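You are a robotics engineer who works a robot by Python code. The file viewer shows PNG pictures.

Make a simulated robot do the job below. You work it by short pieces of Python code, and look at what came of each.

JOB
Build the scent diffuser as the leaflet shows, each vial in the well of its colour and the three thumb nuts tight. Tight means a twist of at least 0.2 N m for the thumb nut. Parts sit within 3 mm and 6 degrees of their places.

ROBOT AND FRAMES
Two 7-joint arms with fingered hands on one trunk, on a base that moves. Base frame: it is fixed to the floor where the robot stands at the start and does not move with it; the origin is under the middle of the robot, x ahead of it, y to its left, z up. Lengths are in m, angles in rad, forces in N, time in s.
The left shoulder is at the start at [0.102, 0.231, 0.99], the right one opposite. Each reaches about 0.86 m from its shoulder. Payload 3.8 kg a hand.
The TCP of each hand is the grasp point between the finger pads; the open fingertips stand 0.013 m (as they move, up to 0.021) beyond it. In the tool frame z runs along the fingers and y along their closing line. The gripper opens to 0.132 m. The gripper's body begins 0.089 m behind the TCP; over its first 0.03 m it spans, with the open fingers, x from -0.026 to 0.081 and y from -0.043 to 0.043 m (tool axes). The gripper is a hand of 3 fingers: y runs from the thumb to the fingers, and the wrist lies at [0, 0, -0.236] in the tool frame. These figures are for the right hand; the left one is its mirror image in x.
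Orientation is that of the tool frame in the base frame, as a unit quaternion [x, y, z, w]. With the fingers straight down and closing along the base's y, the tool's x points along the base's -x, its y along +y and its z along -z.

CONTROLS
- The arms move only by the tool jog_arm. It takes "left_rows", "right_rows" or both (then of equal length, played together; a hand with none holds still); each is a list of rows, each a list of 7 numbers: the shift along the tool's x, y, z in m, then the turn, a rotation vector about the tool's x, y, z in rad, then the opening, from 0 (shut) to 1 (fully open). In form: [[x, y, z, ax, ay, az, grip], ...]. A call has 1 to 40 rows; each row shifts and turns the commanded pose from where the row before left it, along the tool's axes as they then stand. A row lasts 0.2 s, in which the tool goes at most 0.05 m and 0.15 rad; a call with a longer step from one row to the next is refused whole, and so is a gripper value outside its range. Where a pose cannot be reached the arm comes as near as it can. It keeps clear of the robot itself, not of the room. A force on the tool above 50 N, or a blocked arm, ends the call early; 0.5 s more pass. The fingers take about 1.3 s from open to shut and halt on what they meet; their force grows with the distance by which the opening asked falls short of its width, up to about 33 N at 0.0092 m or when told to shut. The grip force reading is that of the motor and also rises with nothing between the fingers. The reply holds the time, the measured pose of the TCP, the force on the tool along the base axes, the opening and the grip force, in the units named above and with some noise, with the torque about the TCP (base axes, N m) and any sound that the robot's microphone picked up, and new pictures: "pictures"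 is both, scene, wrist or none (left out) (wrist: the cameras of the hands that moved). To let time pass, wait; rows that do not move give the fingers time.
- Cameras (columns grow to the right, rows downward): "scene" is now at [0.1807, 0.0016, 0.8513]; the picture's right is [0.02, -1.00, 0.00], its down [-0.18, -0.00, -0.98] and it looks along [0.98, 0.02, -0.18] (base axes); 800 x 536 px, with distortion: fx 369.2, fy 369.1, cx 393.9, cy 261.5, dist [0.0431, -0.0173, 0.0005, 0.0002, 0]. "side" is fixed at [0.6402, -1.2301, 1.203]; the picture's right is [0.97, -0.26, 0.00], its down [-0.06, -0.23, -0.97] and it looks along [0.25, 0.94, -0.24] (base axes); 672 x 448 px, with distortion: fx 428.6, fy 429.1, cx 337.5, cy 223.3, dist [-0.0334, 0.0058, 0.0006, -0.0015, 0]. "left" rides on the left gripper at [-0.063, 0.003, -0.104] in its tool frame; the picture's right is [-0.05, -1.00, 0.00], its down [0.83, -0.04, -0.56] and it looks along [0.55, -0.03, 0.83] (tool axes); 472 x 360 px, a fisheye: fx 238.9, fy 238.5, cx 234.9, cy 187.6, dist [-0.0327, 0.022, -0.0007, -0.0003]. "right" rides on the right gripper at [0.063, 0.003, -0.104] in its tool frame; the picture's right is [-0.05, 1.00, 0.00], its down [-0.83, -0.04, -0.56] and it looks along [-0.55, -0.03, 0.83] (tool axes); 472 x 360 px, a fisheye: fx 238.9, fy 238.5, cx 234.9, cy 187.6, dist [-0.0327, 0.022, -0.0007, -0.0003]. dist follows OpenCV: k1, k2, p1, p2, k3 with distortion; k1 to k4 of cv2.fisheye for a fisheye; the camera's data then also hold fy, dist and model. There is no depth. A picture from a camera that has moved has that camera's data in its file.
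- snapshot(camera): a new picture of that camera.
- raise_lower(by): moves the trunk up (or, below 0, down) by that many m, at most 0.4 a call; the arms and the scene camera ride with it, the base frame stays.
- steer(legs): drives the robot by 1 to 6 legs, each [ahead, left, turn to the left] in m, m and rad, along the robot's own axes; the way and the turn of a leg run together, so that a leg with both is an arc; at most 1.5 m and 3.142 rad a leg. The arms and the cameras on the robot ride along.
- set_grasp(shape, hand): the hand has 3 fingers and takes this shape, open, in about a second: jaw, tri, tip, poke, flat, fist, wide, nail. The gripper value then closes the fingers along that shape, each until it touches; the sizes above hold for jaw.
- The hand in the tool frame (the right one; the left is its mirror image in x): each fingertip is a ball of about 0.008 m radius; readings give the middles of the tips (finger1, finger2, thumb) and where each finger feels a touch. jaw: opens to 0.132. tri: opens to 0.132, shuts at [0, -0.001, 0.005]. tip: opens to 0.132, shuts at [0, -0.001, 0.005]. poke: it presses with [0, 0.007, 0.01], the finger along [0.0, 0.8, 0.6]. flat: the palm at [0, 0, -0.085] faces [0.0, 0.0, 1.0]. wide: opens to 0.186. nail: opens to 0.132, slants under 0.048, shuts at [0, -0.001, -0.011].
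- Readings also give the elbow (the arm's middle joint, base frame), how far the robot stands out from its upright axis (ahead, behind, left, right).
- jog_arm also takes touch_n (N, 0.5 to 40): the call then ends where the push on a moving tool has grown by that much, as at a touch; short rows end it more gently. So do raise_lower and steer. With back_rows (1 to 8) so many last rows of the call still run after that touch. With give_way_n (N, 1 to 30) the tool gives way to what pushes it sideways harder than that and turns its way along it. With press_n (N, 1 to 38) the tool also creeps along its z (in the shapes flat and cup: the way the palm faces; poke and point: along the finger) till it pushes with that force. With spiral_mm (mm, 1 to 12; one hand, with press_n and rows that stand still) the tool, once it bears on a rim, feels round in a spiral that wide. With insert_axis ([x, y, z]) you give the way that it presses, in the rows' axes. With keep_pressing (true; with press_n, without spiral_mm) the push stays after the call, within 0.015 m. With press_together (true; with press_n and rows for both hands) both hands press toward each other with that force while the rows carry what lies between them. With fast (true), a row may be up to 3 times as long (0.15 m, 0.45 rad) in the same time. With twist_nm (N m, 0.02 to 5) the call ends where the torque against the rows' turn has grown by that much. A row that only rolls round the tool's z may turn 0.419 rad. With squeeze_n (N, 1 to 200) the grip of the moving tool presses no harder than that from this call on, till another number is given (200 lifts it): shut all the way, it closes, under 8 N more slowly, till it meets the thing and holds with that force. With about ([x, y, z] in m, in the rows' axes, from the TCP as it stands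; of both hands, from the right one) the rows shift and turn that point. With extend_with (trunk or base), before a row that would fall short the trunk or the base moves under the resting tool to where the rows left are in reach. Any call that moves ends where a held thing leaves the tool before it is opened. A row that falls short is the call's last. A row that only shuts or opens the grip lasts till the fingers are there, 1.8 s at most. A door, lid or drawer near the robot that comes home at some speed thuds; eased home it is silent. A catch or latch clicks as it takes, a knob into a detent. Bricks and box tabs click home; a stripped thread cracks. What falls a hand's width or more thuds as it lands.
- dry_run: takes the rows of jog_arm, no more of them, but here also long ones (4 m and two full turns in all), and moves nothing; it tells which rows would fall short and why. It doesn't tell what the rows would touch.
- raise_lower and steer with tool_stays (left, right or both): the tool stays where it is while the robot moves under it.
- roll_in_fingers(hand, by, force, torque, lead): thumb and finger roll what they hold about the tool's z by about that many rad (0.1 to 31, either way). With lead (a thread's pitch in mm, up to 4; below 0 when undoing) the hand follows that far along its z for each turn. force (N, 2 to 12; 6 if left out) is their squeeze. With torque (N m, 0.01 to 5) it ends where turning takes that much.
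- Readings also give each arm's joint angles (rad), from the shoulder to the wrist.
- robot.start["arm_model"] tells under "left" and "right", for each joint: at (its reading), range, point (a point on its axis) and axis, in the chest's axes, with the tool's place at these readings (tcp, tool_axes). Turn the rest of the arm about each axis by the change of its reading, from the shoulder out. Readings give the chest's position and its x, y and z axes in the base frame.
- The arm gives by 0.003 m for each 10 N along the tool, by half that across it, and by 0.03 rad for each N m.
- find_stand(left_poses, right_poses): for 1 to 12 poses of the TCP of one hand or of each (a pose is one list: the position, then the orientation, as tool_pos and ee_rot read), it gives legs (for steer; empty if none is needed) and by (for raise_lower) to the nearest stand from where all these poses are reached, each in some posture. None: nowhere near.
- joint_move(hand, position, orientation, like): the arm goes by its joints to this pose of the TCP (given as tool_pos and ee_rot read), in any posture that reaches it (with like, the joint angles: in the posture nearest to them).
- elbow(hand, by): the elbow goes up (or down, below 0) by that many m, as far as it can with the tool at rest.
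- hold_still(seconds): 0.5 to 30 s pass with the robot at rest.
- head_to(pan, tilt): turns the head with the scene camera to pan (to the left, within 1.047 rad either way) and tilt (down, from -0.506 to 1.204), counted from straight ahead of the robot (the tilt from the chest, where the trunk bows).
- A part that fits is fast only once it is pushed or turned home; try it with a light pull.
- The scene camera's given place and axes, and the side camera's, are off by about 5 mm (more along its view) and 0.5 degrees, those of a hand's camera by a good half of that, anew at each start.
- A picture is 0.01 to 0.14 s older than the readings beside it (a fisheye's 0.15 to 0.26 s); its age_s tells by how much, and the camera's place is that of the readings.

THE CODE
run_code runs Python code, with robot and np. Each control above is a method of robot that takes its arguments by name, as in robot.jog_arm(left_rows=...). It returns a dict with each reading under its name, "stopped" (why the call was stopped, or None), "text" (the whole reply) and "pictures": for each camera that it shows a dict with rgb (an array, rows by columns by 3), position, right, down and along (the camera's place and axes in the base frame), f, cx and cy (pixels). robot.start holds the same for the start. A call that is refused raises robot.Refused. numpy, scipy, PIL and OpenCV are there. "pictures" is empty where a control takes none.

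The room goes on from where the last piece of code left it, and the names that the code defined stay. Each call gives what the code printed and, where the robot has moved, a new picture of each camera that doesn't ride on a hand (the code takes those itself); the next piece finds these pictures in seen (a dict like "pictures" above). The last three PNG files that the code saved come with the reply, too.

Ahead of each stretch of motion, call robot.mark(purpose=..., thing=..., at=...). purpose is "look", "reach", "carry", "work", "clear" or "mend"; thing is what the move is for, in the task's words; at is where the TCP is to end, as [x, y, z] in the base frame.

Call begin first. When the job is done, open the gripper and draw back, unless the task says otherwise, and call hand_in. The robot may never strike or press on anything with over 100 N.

Request:
begin()

```text
The code runs in /workdir/runs/start0.
clock: 0.0
left_tool_pos: [0.4187, 0.1354, 1.1097]
left_ee_rot: [0.0, 1.0, 0.0, 0.0]
left_force: [0.3, 0.0, -0.6]
left_wrist_torque: [0.01, -0.02, -0.01]
left_finger_gap: 0.1319
left_finger_force: 0.1
left_shape: jaw
left_fingertips: [[-0.011, 0.0738, 0.0049], [0.0116, 0.0737, 0.0056], [0.0002, -0.0743, 0.0036]]
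left_joint angles: [2.927, 1.133, -1.436, 1.546, -0.834, 2.011, -0.368]
left_elbow: [0.3025, 0.3713, 1.2003]
right_tool_pos: [0.3364, -0.159, 1.1023]
right_ee_rot: [0.0, 1.0, 0.0, 0.0]
right_force: [0.5, 0.1, 1.0]
right_wrist_torque: [-0.03, -0.04, 0.03]
right_finger_gap: 0.132
right_finger_force: 0.2
right_shape: jaw
right_fingertips: [[0.0123, 0.0744, 0.0052], [-0.0122, 0.074, 0.0053], [-0.0001, -0.0754, 0.0036]]
right_joint angles: [2.934, 1.279, -1.292, 1.827, 2.454, -2.011, -0.147]
right_elbow: [0.2799, -0.4134, 1.1915]
trunk travel left (down, up): [-0.268, 0.214]
robot x, y, heading: [-0.0004, -0.0006, 0.005]
stands out: [0.505, 0.295, 0.438, 0.481]
chest position: [0.0605, 0.0007, 0.9712]
chest axes: [[0.8256, 0.0, -0.5642], [0.0, 1.0, 0.0], [0.5642, 0.0, 0.8256]]
head pan, tilt: [0.017, 0.183]
at 0 s; pictures: scene, side
```

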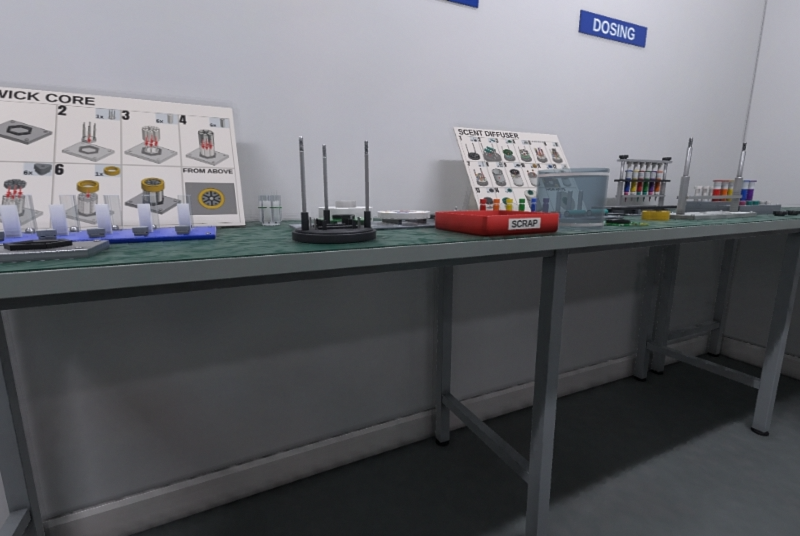

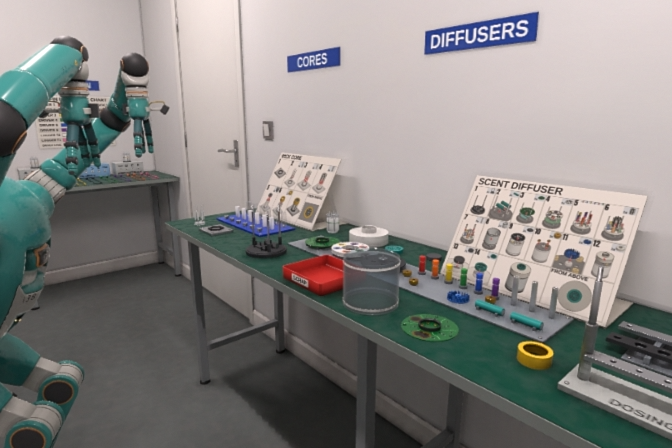

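```python
import numpy as np, cv2, json
from PIL import Image
s=robot.start
print(s.keys())
for k,v in s.items():
    if k not in('pictures','text'): print(k,v)
for k,v in s['pictures'].items():
    print(k,{a:(b if a!='rgb' else b.shape) for a,b in v.items()})
def save(img,name,box=None,z=1):
    if isinstance(img,dict): img=img['rgb']
    im=Image.fromarray(img)
    if box: im=im.crop(box)
    im=im.resize((int(im.width*z),int(im.height*z)),Image.BICUBIC)
    im.save(name)
save(s['pictures']['side'],'a.png',(430,160,660,340),5)
save(s['pictures']['side'],'b.png',(180,180,580,390),3.5)
save(s['pictures']['scene'],'c.png',(240,110,680,260),3.5)
```

```text
dict_keys(['stopped', 'text', 'clock', 'left_tool_pos', 'left_ee_rot', 'left_force', 'left_wrist_torque', 'left_finger_gap', 'left_finger_force', 'left_shape', 'left_fingertips', 'left_joint angles', 'left_elbow', 'right_tool_pos', 'right_ee_rot', 'right_force', 'right_wrist_torque', 'right_finger_gap', 'right_finger_force', 'right_shape', 'right_fingertips', 'right_joint angles', 'right_elbow', 'trunk travel left (down, up)', 'robot x, y, heading', 'stands out', 'chest position', 'chest axes', 'head pan, tilt', 'pictures', 'arm_model'])
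stopped None
clock 0.0
left_tool_pos [0.4187, 0.1354, 1.1097]
left_ee_rot [0.0, 1.0, 0.0, 0.0]
left_force [0.3, 0.0, -0.6]
left_wrist_torque [0.01, -0.02, -0.01]
left_finger_gap 0.1319
left_finger_force 0.1
left_shape jaw
left_fingertips [[-0.011, 0.0738, 0.0049], [0.0116, 0.0737, 0.0056], [0.0002, -0.0743, 0.0036]]
left_joint angles [2.927, 1.133, -1.436, 1.546, -0.834, 2.011, -0.368]
left_elbow [0.3025, 0.3713, 1.2003]
right_tool_pos [0.3364, -0.159, 1.1023]
right_ee_rot [0.0, 1.0, 0.0, 0.0]
right_force [0.5, 0.1, 1.0]
right_wrist_torque [-0.03, -0.04, 0.03]
right_finger_gap 0.132
right_finger_force 0.2
right_shape jaw
right_fingertips [[0.0123, 0.0744, 0.0052], [-0.0122, 0.074, 0.0053], [-0.0001, -0.0754, 0.0036]]
right_joint angles [2.934, 1.279, -1.292, 1.827, 2.454, -2.011, -0.147]
right_elbow [0.2799, -0.4134, 1.1915]
trunk travel left (down, up) [-0.268, 0.214]
robot x, y, heading [-0.0004, -0.0006, 0.005]
stands out [0.505, 0.295, 0.438, 0.481]
chest position [0.0605, 0.0007, 0.9712]
chest axes [[0.8256, 0.0, -0.5642], [0.0, 1.0, 0.0], [0.5642, 0.0, 0.8256]]
head pan, tilt [0.017, 0.183]
arm_model {'left': {'at': [2.92657, 1.13272, -1.43658, 1.54566, -0.83462, 2.00992, -0.36809], 'range': [[-1.15192, 2.96706], [-0.40143, 2.56563], [-2.56563, 2.56563], [0.03491, 2.51327], [-2.86234, 2.86234], [-2.00713, 2.00713], [-3.00197, 3.00197]], 'point': [[0.02, 0.1739, 0.0], [0.0244, 0.231, 0.0385], [0.0382, 0.2805, 0.1204], [0.0714, 0.3708, 0.3267], [0.0784, 0.3062, 0.4024], [0.0843, 0.1354, 0.5107], [0.1153, 0.1354, 0.4653]], 'axis': [[0.0, -0.9553, -0.2955], [-0.977, -0.063, 0.2038], [-0.1435, -0.5124, -0.8467], [0.9893, -0.0522, -0.1362], [-0.0292, 0.8441, -0.5354], [0.7702, 0.3605, 0.5262], [-0.5643, 0.0005, 0.8256]], 'slides': [False, False, False, False, False, False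, False], 'tcp': [0.2177, 0.1353, 0.3156], 'tool_axes': [[-0.8256, -0.0008, -0.5643], [-0.0004, 1.0, -0.0008], [0.5643, -0.0005, -0.8256]]}, 'right': {'at': [2.93477, 1.27898, -1.29189, 1.82771, 2.45463, -2.0101, -0.14608], 'range': [[-1.15192, 2.96706], [-0.40143, 2.56563], [-2.56563, 2.56563], [0.03491, 2.51327], [-2.86234, 2.86234], [-2.00713, 2.00713], [-3.00197, 3.00197]], 'point': [[0.02, -0.1739, 0.0], [0.0242, -0.231, 0.0386], [0.0353, -0.2921, 0.1127], [0.058, -0.4121, 0.3048], [0.048, -0.3392, 0.3721], [0.0214, -0.158, 0.4582], [0.0525, -0.158, 0.4128]], 'axis': [[0.0, -0.9553, 0.2955], [0.9787, -0.0607, -0.1962], [0.1146, -0.6315, 0.7669], [-0.9878, -0.1544, 0.0204], [-0.1312, 0.8954, 0.4255], [0.817, -0.1455, 0.5579], [0.564, 0.0002, -0.8258]], 'slides': [False, False, False, False, False, False, False], 'tcp': [0.1547, -0.1579, 0.263], 'tool_axes': [[-0.8258, 0.0, -0.564], [-0.0001, 1.0, 0.0001], [0.564, 0.0002, -0.8258]]}}
scene {'position': array([0.1807, 0.0016, 0.8513]), 'right': array([ 0.0174, -0.9998,  0.    ]), 'down': array([-0.1825, -0.0032, -0.9832]), 'along': array([ 0.9831,  0.0171, -0.1825]), 'f': 369.2, 'cx': 393.9, 'cy': 261.5, 'fy': 369.1, 'dist': array([ 0.0431, -0.0173,  0.0005,  0.0002,  0.    ]), 'model': 'radial', 'age_s': 0.054, 'rgb': (536, 800, 3)}
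right {'position': array([ 0.2741, -0.1559,  1.2078]), 'right': array([ 5.250e-02,  9.987e-01, -5.000e-04]), 'down': array([ 0.8307, -0.0435,  0.5551]), 'along': array([ 0.5542, -0.0296, -0.8318]), 'f': 238.9, 'cx': 234.9, 'cy': 187.6, 'fy': 238.5, 'dist': array([-0.0327,  0.022 , -0.0007, -0.0003]), 'model': 'fisheye', 'age_s': 0.192, 'rgb': (360, 472, 3)}
left {'position': array([0.4821, 0.1378, 1.2145]), 'right': array([ 5.360e-02, -9.986e-01,  6.000e-04]), 'down': array([-0.8302, -0.0443,  0.5558]), 'along': array([-0.555 , -0.0303, -0.8313]), 'f': 238.9, 'cx': 234.9, 'cy': 187.6, 'fy': 238.5, 'dist': array([-0.0327,  0.022 , -0.0007, -0.0003]), 'model': 'fisheye', 'age_s': 0.22, 'rgb': (360, 472, 3)}
side {'position': array([ 0.6402, -1.2301,  1.203 ]), 'right': array([ 0.9657, -0.2596,  0.    ]), 'down': array([-0.0627, -0.2332, -0.9704]), 'along': array([ 0.2519,  0.9371, -0.2415]), 'f': 428.6, 'cx': 337.5, 'cy': 223.3, 'fy': 429.1, 'dist': array([-0.0334,  0.0058,  0.0006, -0.0015,  0.    ]), 'model': 'radial', 'age_s': 0.056, 'rgb': (448, 672, 3)}
at 0 s; pictures: a.png, b.png, c.png
```

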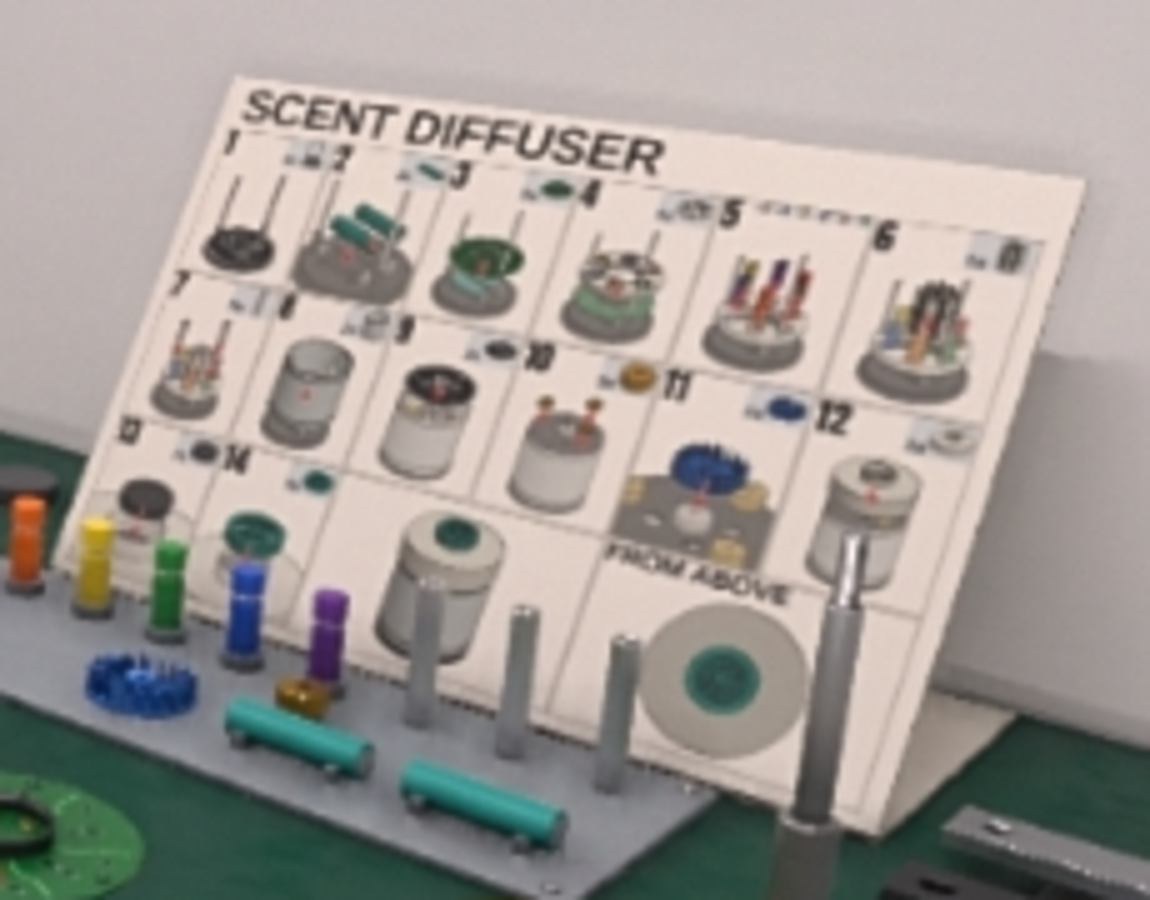

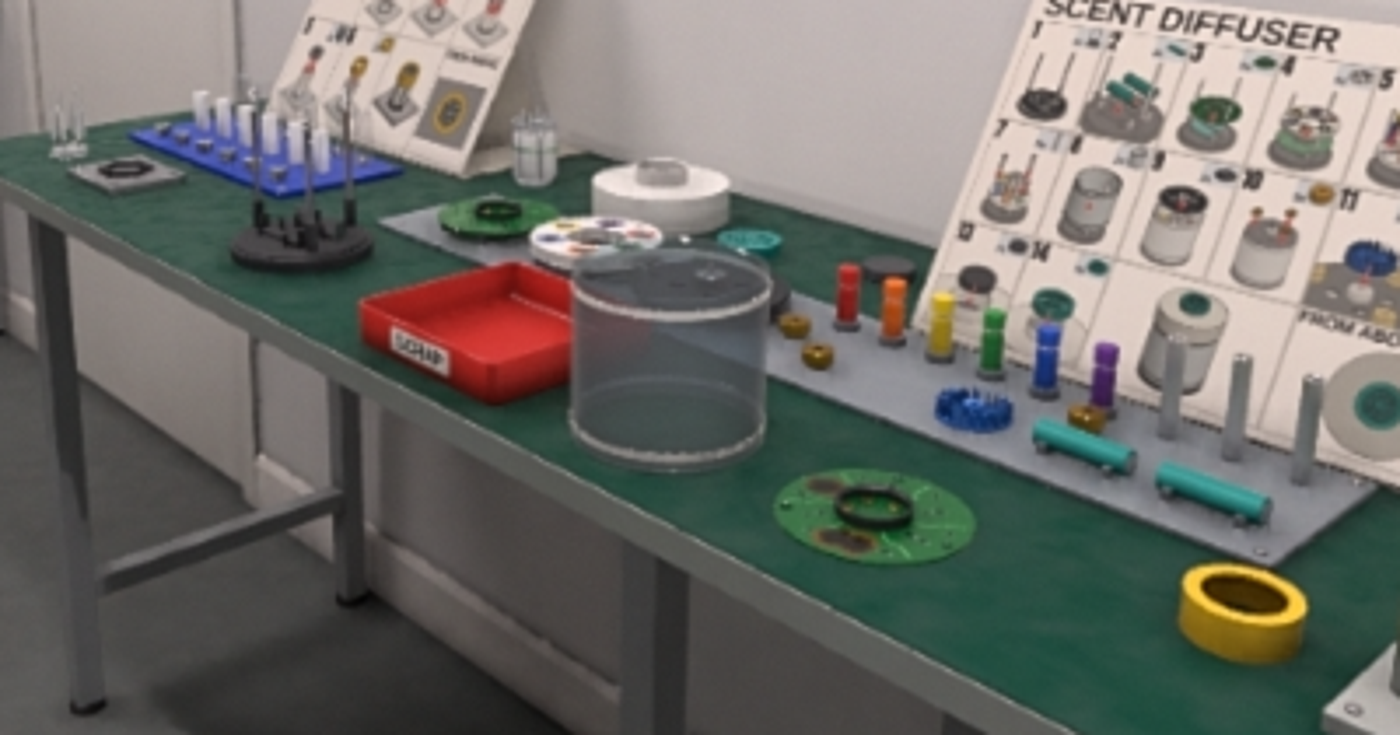

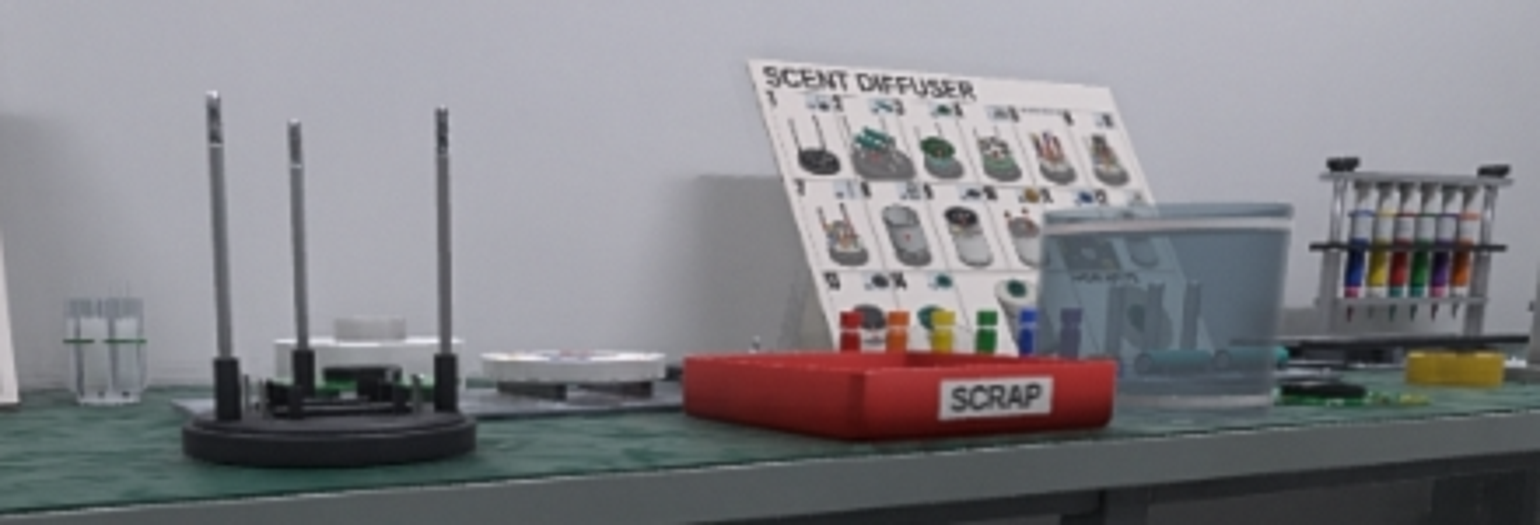

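```python
from scipy.spatial.transform import Rotation as Rot
from scipy.optimize import least_squares
np.set_printoptions(precision=4,suppress=True,linewidth=160)
def Kof(c): return np.array([[c['f'],0,c['cx']],[0,c.get('fy',c['f']),c['cy']],[0,0,1.]])
def Rof(c):
    M=np.array([c['right'],c['down'],c['along']],float).T
    U,_,Vt=np.linalg.svd(M); return U@Vt
def rays(c,uv):
    p=np.array(uv,float).reshape(-1,1,2)
    if c['model']=='fisheye': n=cv2.fisheye.undistortPoints(p,Kof(c),np.array(c['dist'],float))
    else: n=cv2.undistortPointsIter(p,Kof(c),np.array(c['dist'],float),None,None,(cv2.TERM_CRITERIA_COUNT,30,0))
    n=n.reshape(-1,2); d=np.c_[n,np.ones(len(n))]@Rof(c).T
    return d/np.linalg.norm(d,axis=1)[:,None]
def ray(c,uv): return rays(c,[uv])[0]
def proj(c,P):
    P=np.array(P,float); one=P.ndim==1
    Q=(P.reshape(-1,3)-c['position'])@Rof(c)
    if c['model']=='fisheye':
        r=np.hypot(Q[:,0],Q[:,1]); th=np.arctan2(r,Q[:,2]); k=c['dist']
        td=th*(1+k[0]*th**2+k[1]*th**4+k[2]*th**6+k[3]*th**8); sc=td/np.maximum(r,1e-12)
        uv=np.c_[c['f']*Q[:,0]*sc+c['cx'],c['fy']*Q[:,1]*sc+c['cy']]
    else:
        uv=cv2.projectPoints(Q.reshape(-1,1,3),np.zeros(3),np.zeros(3),Kof(c),np.array(c['dist'],float))[0].reshape(-1,2)
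    return uv[0] if one else uv
def onz(c,uv,z):
    d=ray(c,uv); return c['position']+d*(z-c['position'][2])/d[2]
def tri(*obs):
    A=np.zeros((3,3));b=np.zeros(3)
    for c,uv in obs:
        d=ray(c,uv);M=np.eye(3)-np.outer(d,d);A+=M;b+=M@c['position']
    P=np.linalg.solve(A,b)
    return P,[np.round(proj(c,P)-np.array(uv),1).tolist() for c,uv in obs]
sc0=s['pictures']['scene'];sd0=s['pictures']['side']
def A(x,y): return (180+x/3.5-.36,180+y/3.5-.36)
def C(x,y): return (240+x/3.5-.36,110+y/3.5-.36)
print('base',tri((sd0,A(302,245)),(sc0,C(328,425))))
print('red vial top',tri((sd0,A(849,266)),(sc0,C(850,313))))
print('purple top',tri((sd0,A(1107,345)),(sc0,C(1072,308))))
print('tube top',tri((sd0,A(670,275)),(sc0,C(1168,208))))
print('tape',tri((sd0,A(1244,590)),(sc0,C(1455,354))))
print('cap top',tri((sd0,A(662,163)),(sc0,C(369,318))))
print('core',tri((sd0,A(535,180)),(sc0,C(106,402))))
print('leaflet TL',tri((sd0,(430+236/5,160+75/5)),(sc0,C(748,60))))
print('leaflet TR',tri((sd0,(430+1086/5,160+180/5)),(sc0,C(1116,87))))
print('pcb2',tri((sd0,A(873,505)),(sc0,C(1322,385))))
save(s['pictures']['left'],'a.png',None,2)
save(s['pictures']['right'],'b.png',None,2)
```

```text
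base (array([0.7603, 0.1063, 0.7895]), [[-0.0, -0.9], [0.6, 1.7]])
red vial top (array([ 1.1551, -0.2107,  0.8344]), [[-0.0, -0.3], [0.1, 0.4]])
purple top (array([ 1.2511, -0.4089,  0.8346]), [[0.0, -1.1], [0.3, 0.9]])
tube top (array([ 0.9574, -0.3467,  0.8927]), [[-0.0, -2.1], [0.6, 2.3]])
tape (array([ 1.166 , -0.6552,  0.801 ]), [[0.1, -1.6], [0.5, 1.0]])
cap top (array([1.1218, 0.1409, 0.8322]), [[-0.0, -0.1], [0.0, 0.1]])
core (array([1.0323, 0.3024, 0.779 ]), [[-0.0, -0.0], [0.0, 0.1]])
leaflet TL (array([ 1.3441, -0.1554,  1.043 ]), [[-0.1, -0.4], [0.1, 0.4]])
leaflet TR (array([ 1.5213, -0.5368,  1.0429]), [[-0.1, -1.0], [0.1, 0.7]])
pcb2 (array([ 1.0382, -0.4904,  0.7867]), [[0.2, -1.8], [0.7, 1.5]])
at 0 s; pictures: a.png, b.png
```

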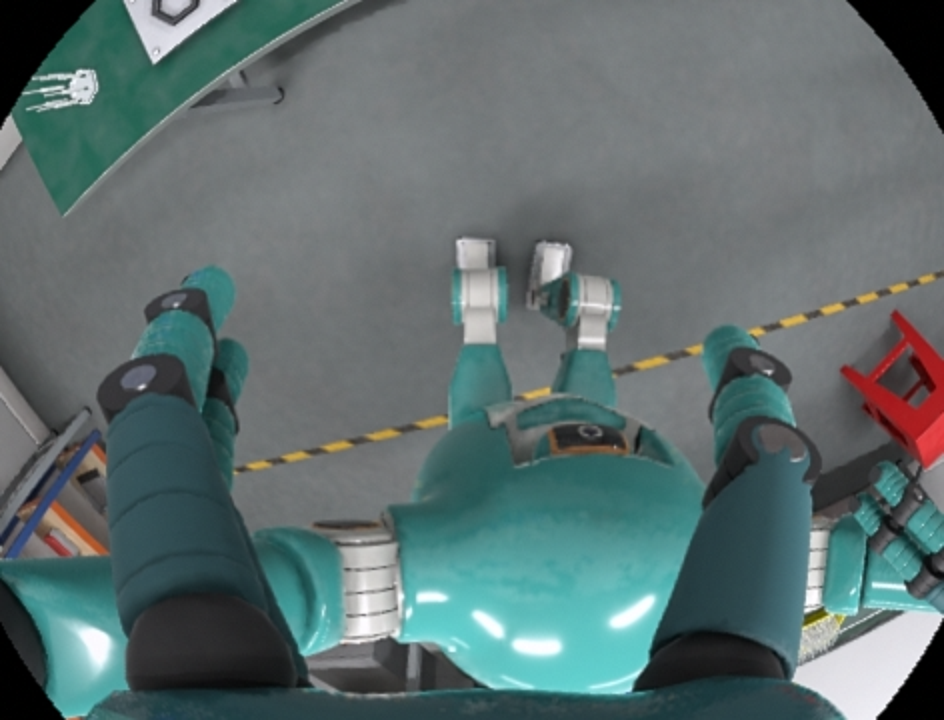

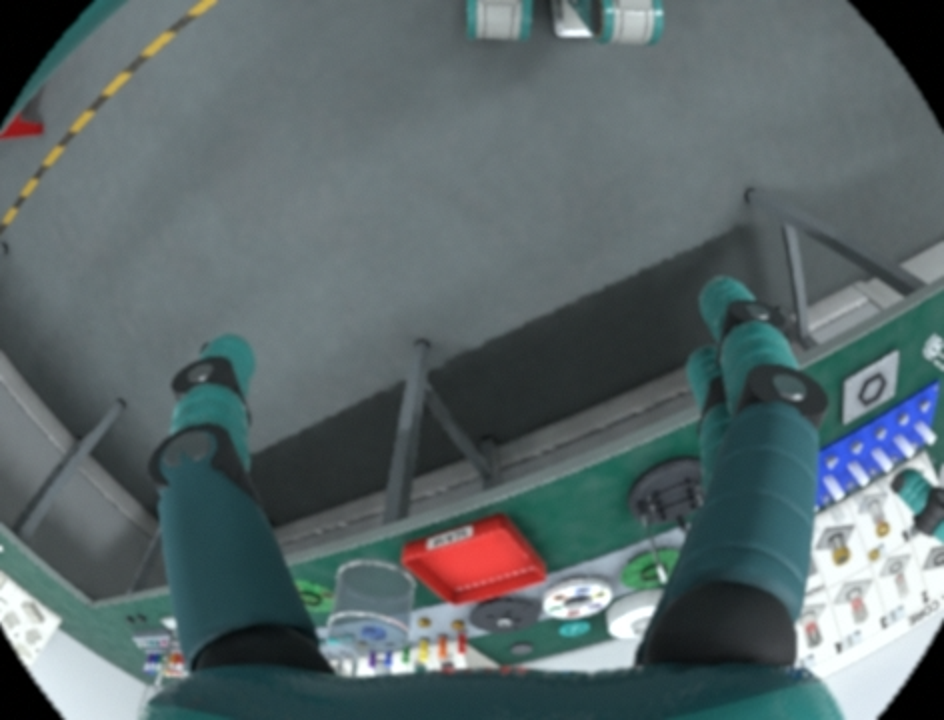

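```python
for z in (0.77,0.78):
    P=[onz(sd0,A(*p),z) for p in [(0,176),(330,355),(640,520),(1070,733)]]
    print(z,np.array(P)); d=P[-1]-P[0]; print(np.arctan2(d[0],-d[1]))
    th=0.434
    print([ (round(p[0]*np.cos(th)+p[1]*np.sin(th),3),round(-p[0]*np.sin(th)+p[1]*np.cos(th),3)) for p in P])
robot.mark(purpose="look",thing="leaflet and parts of the scent diffuser",at=[0.3364,-0.159,1.1023])
r=robot.raise_lower(by=0.2,tool_stays="both")
print(r['text'])
```

```text
0.77 [[ 0.4617  0.508   0.77  ]
 [ 0.7567 -0.1316  0.77  ]
 [ 0.905  -0.4486  0.77  ]
 [ 1.0344 -0.7021  0.77  ]]
0.4420165593444267
[(np.float64(0.633), np.float64(0.267)), (np.float64(0.631), np.float64(-0.438)), (np.float64(0.632), np.float64(-0.788)), (np.float64(0.643), np.float64(-1.072))]
0.78 [[ 0.4658  0.4679  0.78  ]
 [ 0.754  -0.157   0.78  ]
 [ 0.8989 -0.4667  0.78  ]
 [ 1.0253 -0.7143  0.78  ]]
0.44201655934442663
[(np.float64(0.619), np.float64(0.229)), (np.float64(0.618), np.float64(-0.46)), (np.float64(0.619), np.float64(-0.801)), (np.float64(0.63), np.float64(-1.079))]
clock: 3.7
left_tool_pos: [0.4186, 0.1353, 1.1093]
left_ee_rot: [0.0, 1.0, 0.0, -0.001]
left_force: [0.2, -0.8, 0.0]
left_wrist_torque: [-0.02, 0.0, -0.03]
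left_finger_gap: 0.1319
left_finger_force: 0.0
left_shape: jaw
left_fingertips: [[-0.011, 0.0738, 0.0049], [0.0116, 0.0737, 0.0056], [0.0002, -0.0743, 0.0036]]
left_joint angles: [2.279, 1.108, -1.698, 1.848, -1.025, 1.45, -0.464]
left_elbow: [0.2601, 0.3923, 1.3637]
right_tool_pos: [0.3371, -0.158, 1.1004]
right_ee_rot: [0.0, 1.0, 0.0, -0.002]
right_force: [0.6, 0.4, 0.0]
right_wrist_torque: [0.04, 0.0, 0.0]
right_finger_gap: 0.132
right_finger_force: 0.1
right_shape: jaw
right_fingertips: [[0.0123, 0.0744, 0.0052], [-0.0122, 0.074, 0.0053], [-0.0001, -0.0754, 0.0036]]
right_joint angles: [2.276, 1.286, -1.611, 2.18, 2.117, -1.443, -0.29]
right_elbow: [0.2253, -0.4351, 1.3601]
trunk travel left (down, up): [-0.468, 0.014]
robot x, y, heading: [-0.0003, -0.0006, 0.005]
stands out: [0.506, 0.28, 0.462, 0.507]
chest position: [-0.0034, -0.0001, 1.1697]
chest axes: [[0.9804, 0.0, -0.1971], [0.0, 1.0, 0.0], [0.1971, 0.0, 0.9804]]
head pan, tilt: [0.017, 0.183]
at 4 s; pictures: scene, side
```

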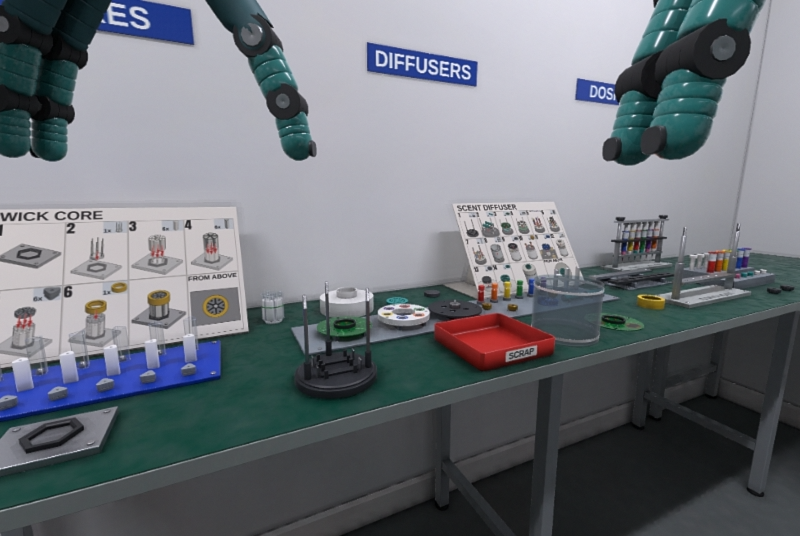

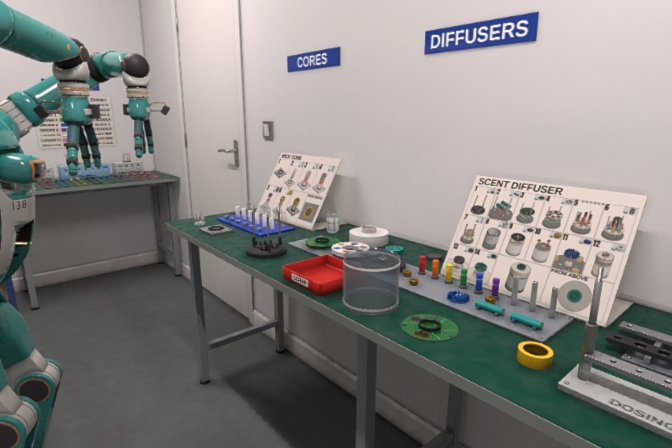

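```python
sc1=seen['scene'];print({a:b for a,b in sc1.items() if a!='rgb'})
save(sc1,'a.png',(250,260,470,410),6)
save(sc1,'b.png',(430,190,680,380),6)
save(sc1,'c.png',(0,200,300,490),4)
```

```text
{'position': array([0.2044, 0.0017, 1.0771]), 'right': array([ 0.0174, -0.9998,  0.    ]), 'down': array([-0.1827, -0.0032, -0.9832]), 'along': array([ 0.983 ,  0.0171, -0.1827]), 'f': 369.2, 'cx': 393.9, 'cy': 261.5, 'fy': 369.1, 'dist': array([ 0.0431, -0.0173,  0.0005,  0.0002,  0.    ]), 'model': 'radial', 'age_s': 0.041}
at 4 s; pictures: a.png, b.png, c.png
```

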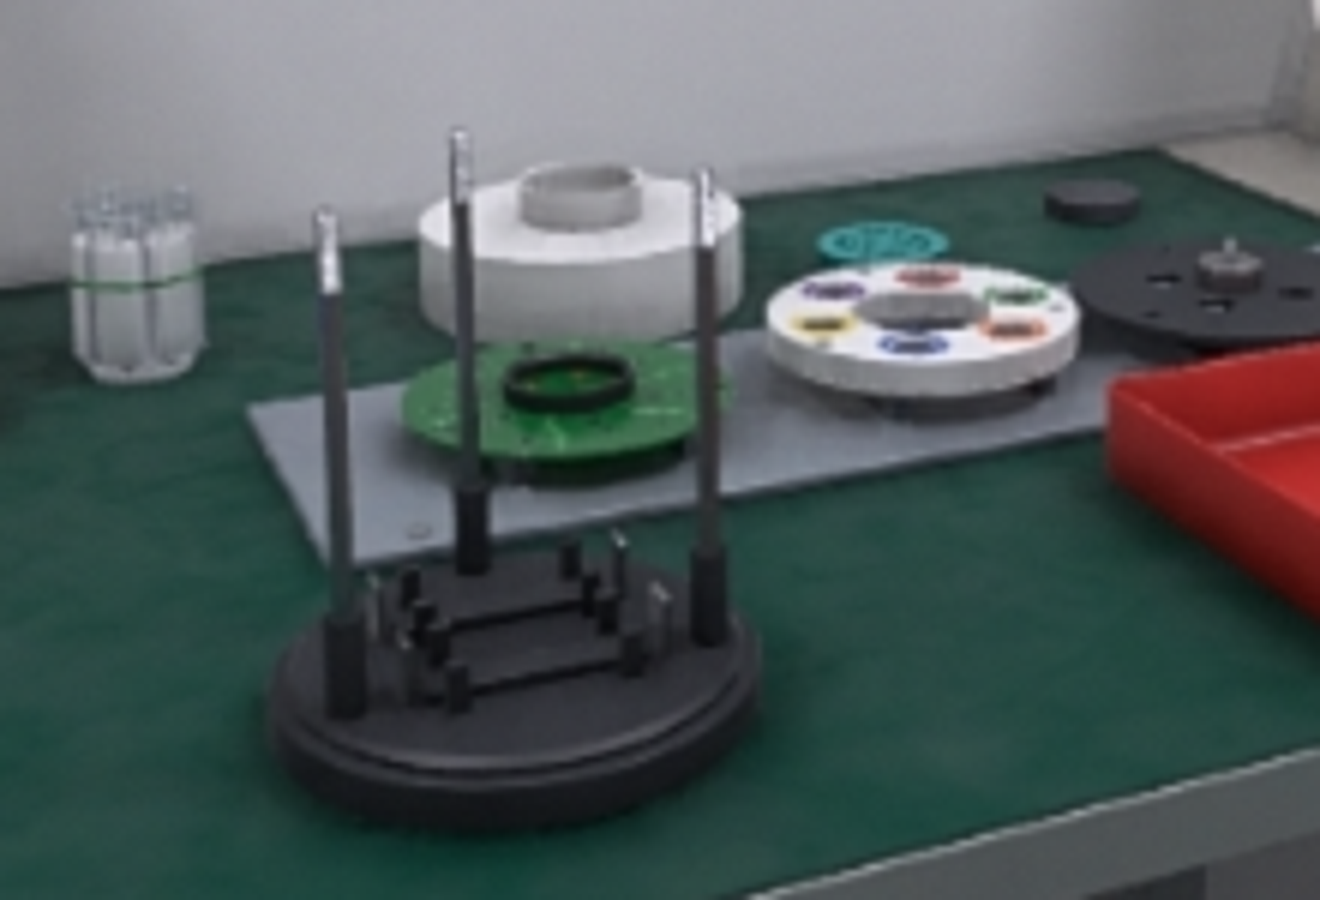

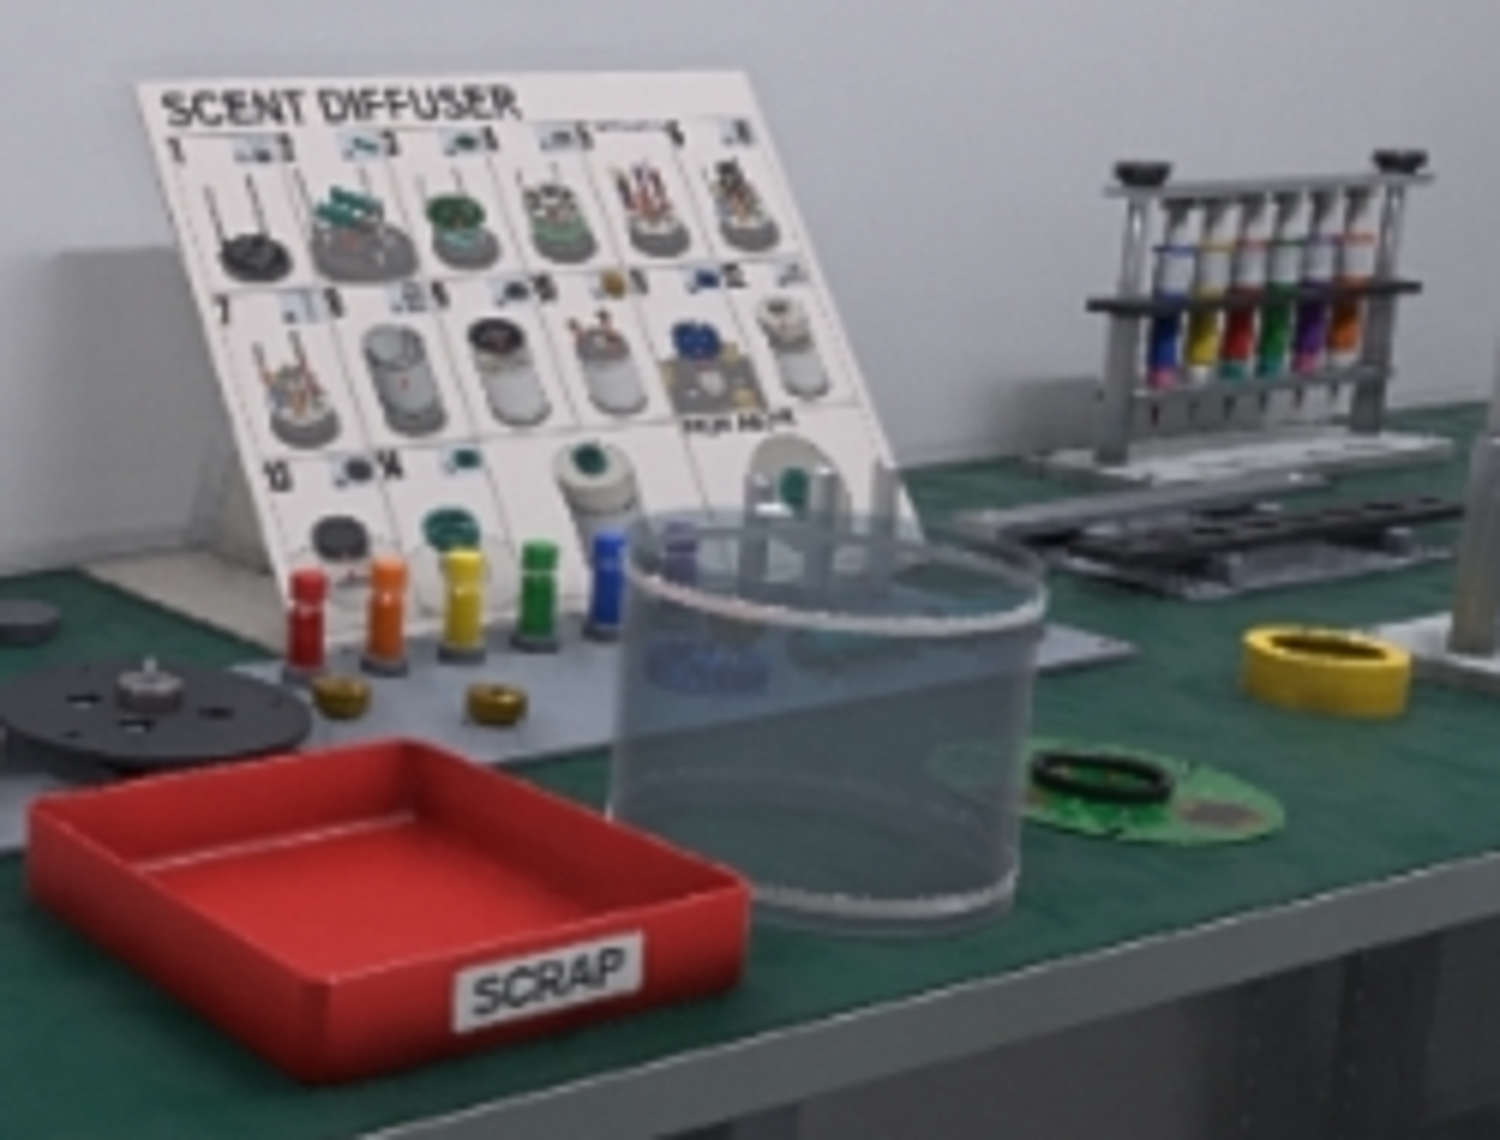

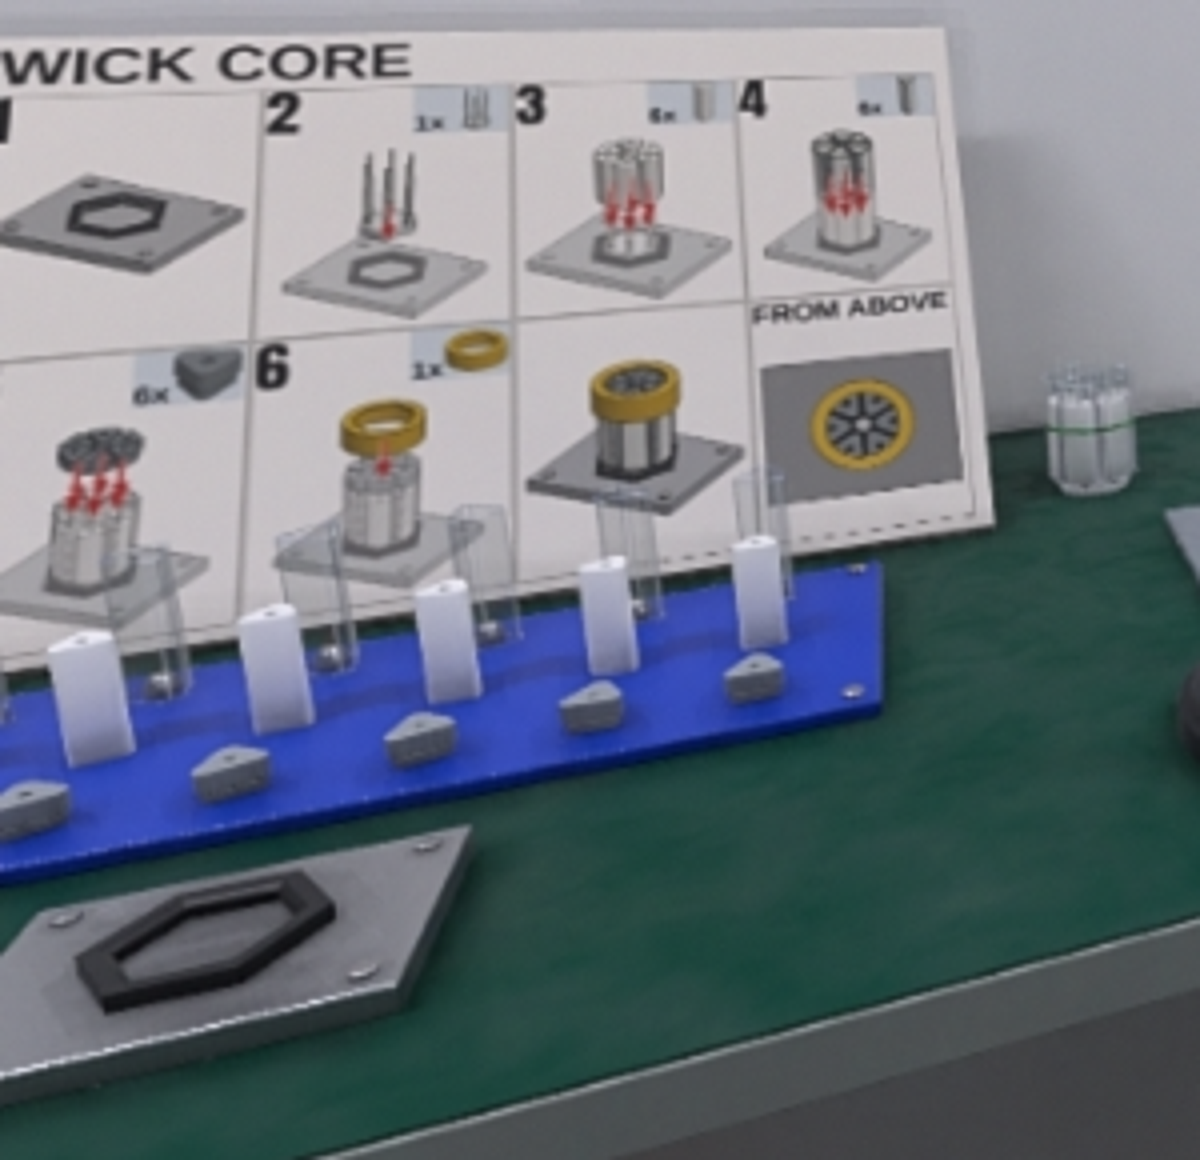

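```python
TH=0.440
U=np.array([np.cos(TH),np.sin(TH),0]);V=np.array([-np.sin(TH),np.cos(TH),0]);Z=np.array([0,0,1.])
def uv_(p): return np.array([p@U,p@V,p[2]])
def W(u,v,z): return u*U+v*V+z*Z
def a1(x,y): return (250+x/6-.42,260+y/6-.42)
def b1(x,y): return (430+x/6-.42,190+y/6-.42)
items={'rodA':[(sc1,a1(324,208)),(sc0,C(213,91))],'rodB':[(sc1,a1(458,128)),(sc0,C(294,120))],'rodC':[(sc1,a1(703,168)),(sc0,C(442,106))],
'pcb':[(sc1,a1(568,378)),(sd0,A(498,207))],'carousel':[(sc1,a1(922,310)),(sd0,A(597,235))],'deckshaft':[(sc1,a1(1230,240)),(sd0,A(711,259))],
'cap':[(sc1,a1(580,180)),(sd0,A(662,164))],'grille':[(sc1,a1(884,241)),(sd0,A(750,239))],'filter':[(sc1,a1(1092,195)),(sd0,A(888,264))],
'core':[(sc1,a1(140,365)),(sd0,A(535,178))],'red':[(sc1,b1(308,572)),(sd0,A(849,266))],'blue':[(sc1,b1(610,537)),(sd0,A(1049,327))],
'nut1':[(sc1,b1(341,692)),(sd0,A(795,321))],'nut2':[(sc1,b1(496,698)),(sd0,A(817,350))],'sp3':[(sc1,b1(886,462)),(sd0,A(1313,376))],'sp1':[(sc1,b1(760,474)),(sd0,A(1177,336))],
'imp':[(sc1,b1(712,668)),(sd0,A(973,407))],'tube':[(sc1,b1(835,565)),(sd0,A(670,275))]}
for k,o in items.items():
    P,e=tri(*o);print(k,uv_(P),e)
for n,p in [('bat1',(1083,447)),('bat2',(1213,492)),('nut3',(1086,415))]: print(n,uv_(onz(sd0,A(*p),0.795)))
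AM=s['arm_model']
def fk_chest(h,q):
    m=AM[h];T=np.eye(4);pts=[]
    for i in range(7):
        a=np.array(m['axis'][i]);a=a/np.linalg.norm(a);p=np.array(m['point'][i])
        pts.append((T@np.r_[p,1])[:3])
        R=Rot.from_rotvec(a*(q[i]-m['at'][i])).as_matrix();M=np.eye(4);M[:3,:3]=R;M[:3,3]=p-R@p;T=T@M
    return (T@np.r_[m['tcp'],1])[:3],T[:3,:3]@np.array(m['tool_axes']).T,np.array(pts)
def fk(h,q,cp,ca):
    p,R,pts=fk_chest(h,q);Cm=np.array(ca).T
    return cp+Cm@p,Cm@R,cp+pts@Cm.T
for h in('left','right'):
    p,R,pts=fk(h,r[h+'_joint angles'],np.array(r['chest position']),r['chest axes']);print(p,r[h+'_tool_pos'],R,pts)
save(seen['side'],'a.png',(0,0,224,448),2.5)
for px in [(62,385),(37,215),(35,175),(22,250)]:
    c=sd0;d=ray(c,px)
    for y in (-0.15,0): print(px,c['position']+d*(y-c['position'][1])/d[1])
```

```text
rodA [ 0.7195 -0.1803  0.9305] [[0.1, -0.0], [-0.1, -0.0]]
rodB [ 0.7903 -0.2307  0.93  ] [[-0.1, 0.0], [0.1, 0.0]]
rodC [ 0.7184 -0.2781  0.9303] [[-0.0, 0.0], [0.0, 0.0]]
pcb [ 0.9097 -0.296   0.8059] [[0.1, 0.4], [0.1, -0.2]]
carousel [ 0.9119 -0.4357  0.8108] [[0.1, 0.6], [0.1, -0.4]]
deckshaft [ 0.9133 -0.5741  0.8219] [[0.1, 0.3], [0.1, -0.3]]
cap [ 1.0744 -0.3512  0.832 ] [[0.1, 0.3], [0.0, -0.2]]
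grille [ 1.0575 -0.487   0.7913] [[0.2, 0.9], [0.2, -0.8]]
filter [ 1.0958 -0.6161  0.7899] [[0.1, 0.5], [0.1, -0.4]]
core [ 1.0616 -0.1676  0.7816] [[-0.0, -0.0], [-0.0, 0.0]]
red [ 0.9551 -0.6834  0.8361] [[0.2, 0.9], [0.2, -0.8]]
blue [ 0.958  -0.8586  0.8346] [[0.2, 0.8], [0.2, -0.9]]
nut1 [ 0.9106 -0.6684  0.7964] [[0.2, 0.7], [0.2, -0.7]]
nut2 [ 0.8755 -0.7201  0.797 ] [[0.2, 0.8], [0.2, -0.8]]
sp3 [ 0.9604 -1.0387  0.8544] [[0.3, 1.1], [0.3, -1.5]]
sp1 [ 0.958  -0.9514  0.8559] [[0.3, 1.2], [0.3, -1.5]]
imp [ 0.8849 -0.8497  0.7919] [[0.2, 0.8], [0.2, -0.9]]
tube [ 0.7191 -0.7218  0.8896] [[0.3, 0.9], [0.2, -0.8]]
bat1 [ 0.8739 -0.9385  0.795 ]
bat2 [ 0.8765 -1.0229  0.795 ]
nut3 [ 0.9201 -0.9132  0.795 ]
[0.4188 0.1354 1.1078] [0.4186, 0.1353, 1.1093] [[-1.     -0.0005 -0.0019]
 [-0.0005  1.     -0.0007]
 [ 0.0019 -0.0007 -1.    ]] [[0.0162 0.1738 1.1658]
 [0.0378 0.2329 1.1942]
 [0.0997 0.2867 1.2452]
 [0.2635 0.39   1.3648]
 [0.3294 0.3152 1.3686]
 [0.4192 0.1356 1.3441]
 [0.4191 0.1355 1.2891]]
[ 0.3367 -0.1581  1.0993] [0.3371, -0.158, 1.1004] [[-1.     -0.002  -0.0039]
 [-0.002   1.     -0.0006]
 [ 0.0039 -0.0006 -1.    ]] [[ 0.0162 -0.174   1.1658]
 [ 0.0378 -0.2331  1.1942]
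 [ 0.0888 -0.2999  1.2419]
 [ 0.2291 -0.4358  1.3589]
 [ 0.2807 -0.3505  1.3618]
 [ 0.3376 -0.158   1.3357]
 [ 0.3375 -0.1581  1.2806]]
(62, 385) [ 0.2141 -0.15    0.5528]
(62, 385) [0.1549 0.     0.4625]
(37, 215) [ 0.2256 -0.15    0.9899]
(37, 215) [0.168  0.     0.9603]
(35, 175) [ 0.2349 -0.15    1.0805]
(35, 175) [0.1786 0.     1.0634]
(22, 250) [ 0.1829 -0.15    0.9103]
(22, 250) [0.1194 0.     0.8697]
at 4 s; pictures: a.png
```

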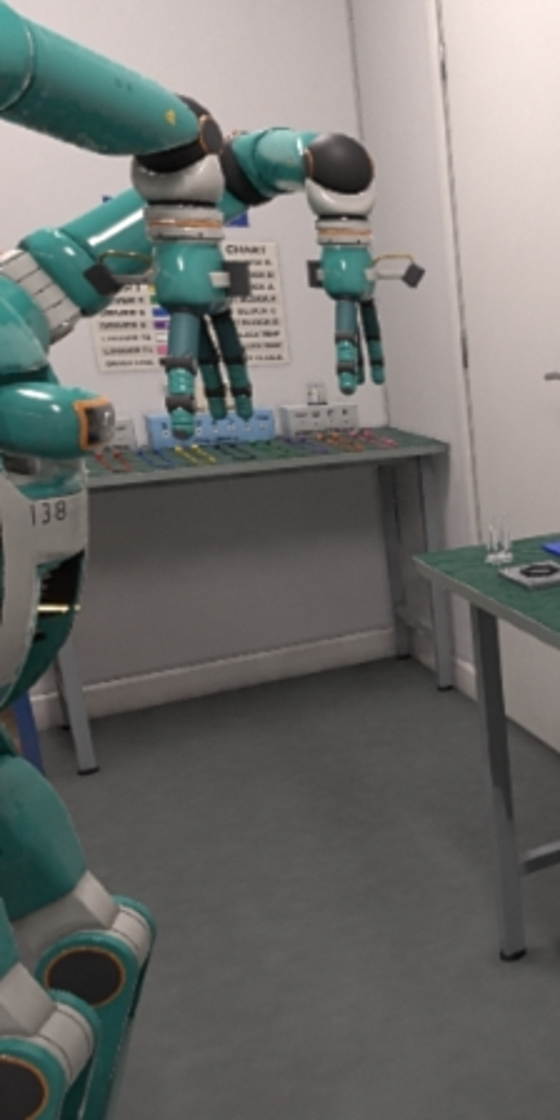

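```python
R0=np.diag([-1.,1,-1])
def Rz(a): return Rot.from_rotvec([0,0,a]).as_matrix()
last=r
def pose(h,rr=None):
    rr=rr or last
    return np.array(rr[h+'_tool_pos']),Rot.from_quat(rr[h+'_ee_rot']).as_matrix()
def row(p0,Ra,p1,Rb,g):
    return list(Ra.T@(p1-p0))+list(Rot.from_matrix(Ra.T@Rb).as_rotvec())+[g]
def test(h,stand,T,psi):
    u0,v0,dth=stand
    P=Rz(-(TH+dth))@(W(*T)-W(u0,v0,0)); Rb=Rz(psi-dth)@R0
    p0,Ra=pose(h)
    Pm=P.copy();Pm[2]=max(P[2],1.05)
    d=robot.dry_run(**{h+'_rows':[row(p0,Ra,Pm,Rb,1),row(Pm,Rb,P,Rb,1)]})
    return P,d
P,d=test('right',(0.45,-0.47,0.26),(0.743,-0.23,0.81),0.5);print(P,d)
```

```text
[0.3449 0.1566 0.81  ] {'stopped': None, 'text': 'every row is in reach\nright fingertips at the last pose, as now bent (base frame): [[0.316, 0.226, 0.806], [0.339, 0.231, 0.807], [0.363, 0.084, 0.808]]', 'every row is in reach': '', 'right fingertips at the last pose, as now bent (base frame)': [[0.316, 0.226, 0.806], [0.339, 0.231, 0.807], [0.363, 0.084, 0.808]], 'pictures': {}}
at 4 s; pictures: scene, side
```

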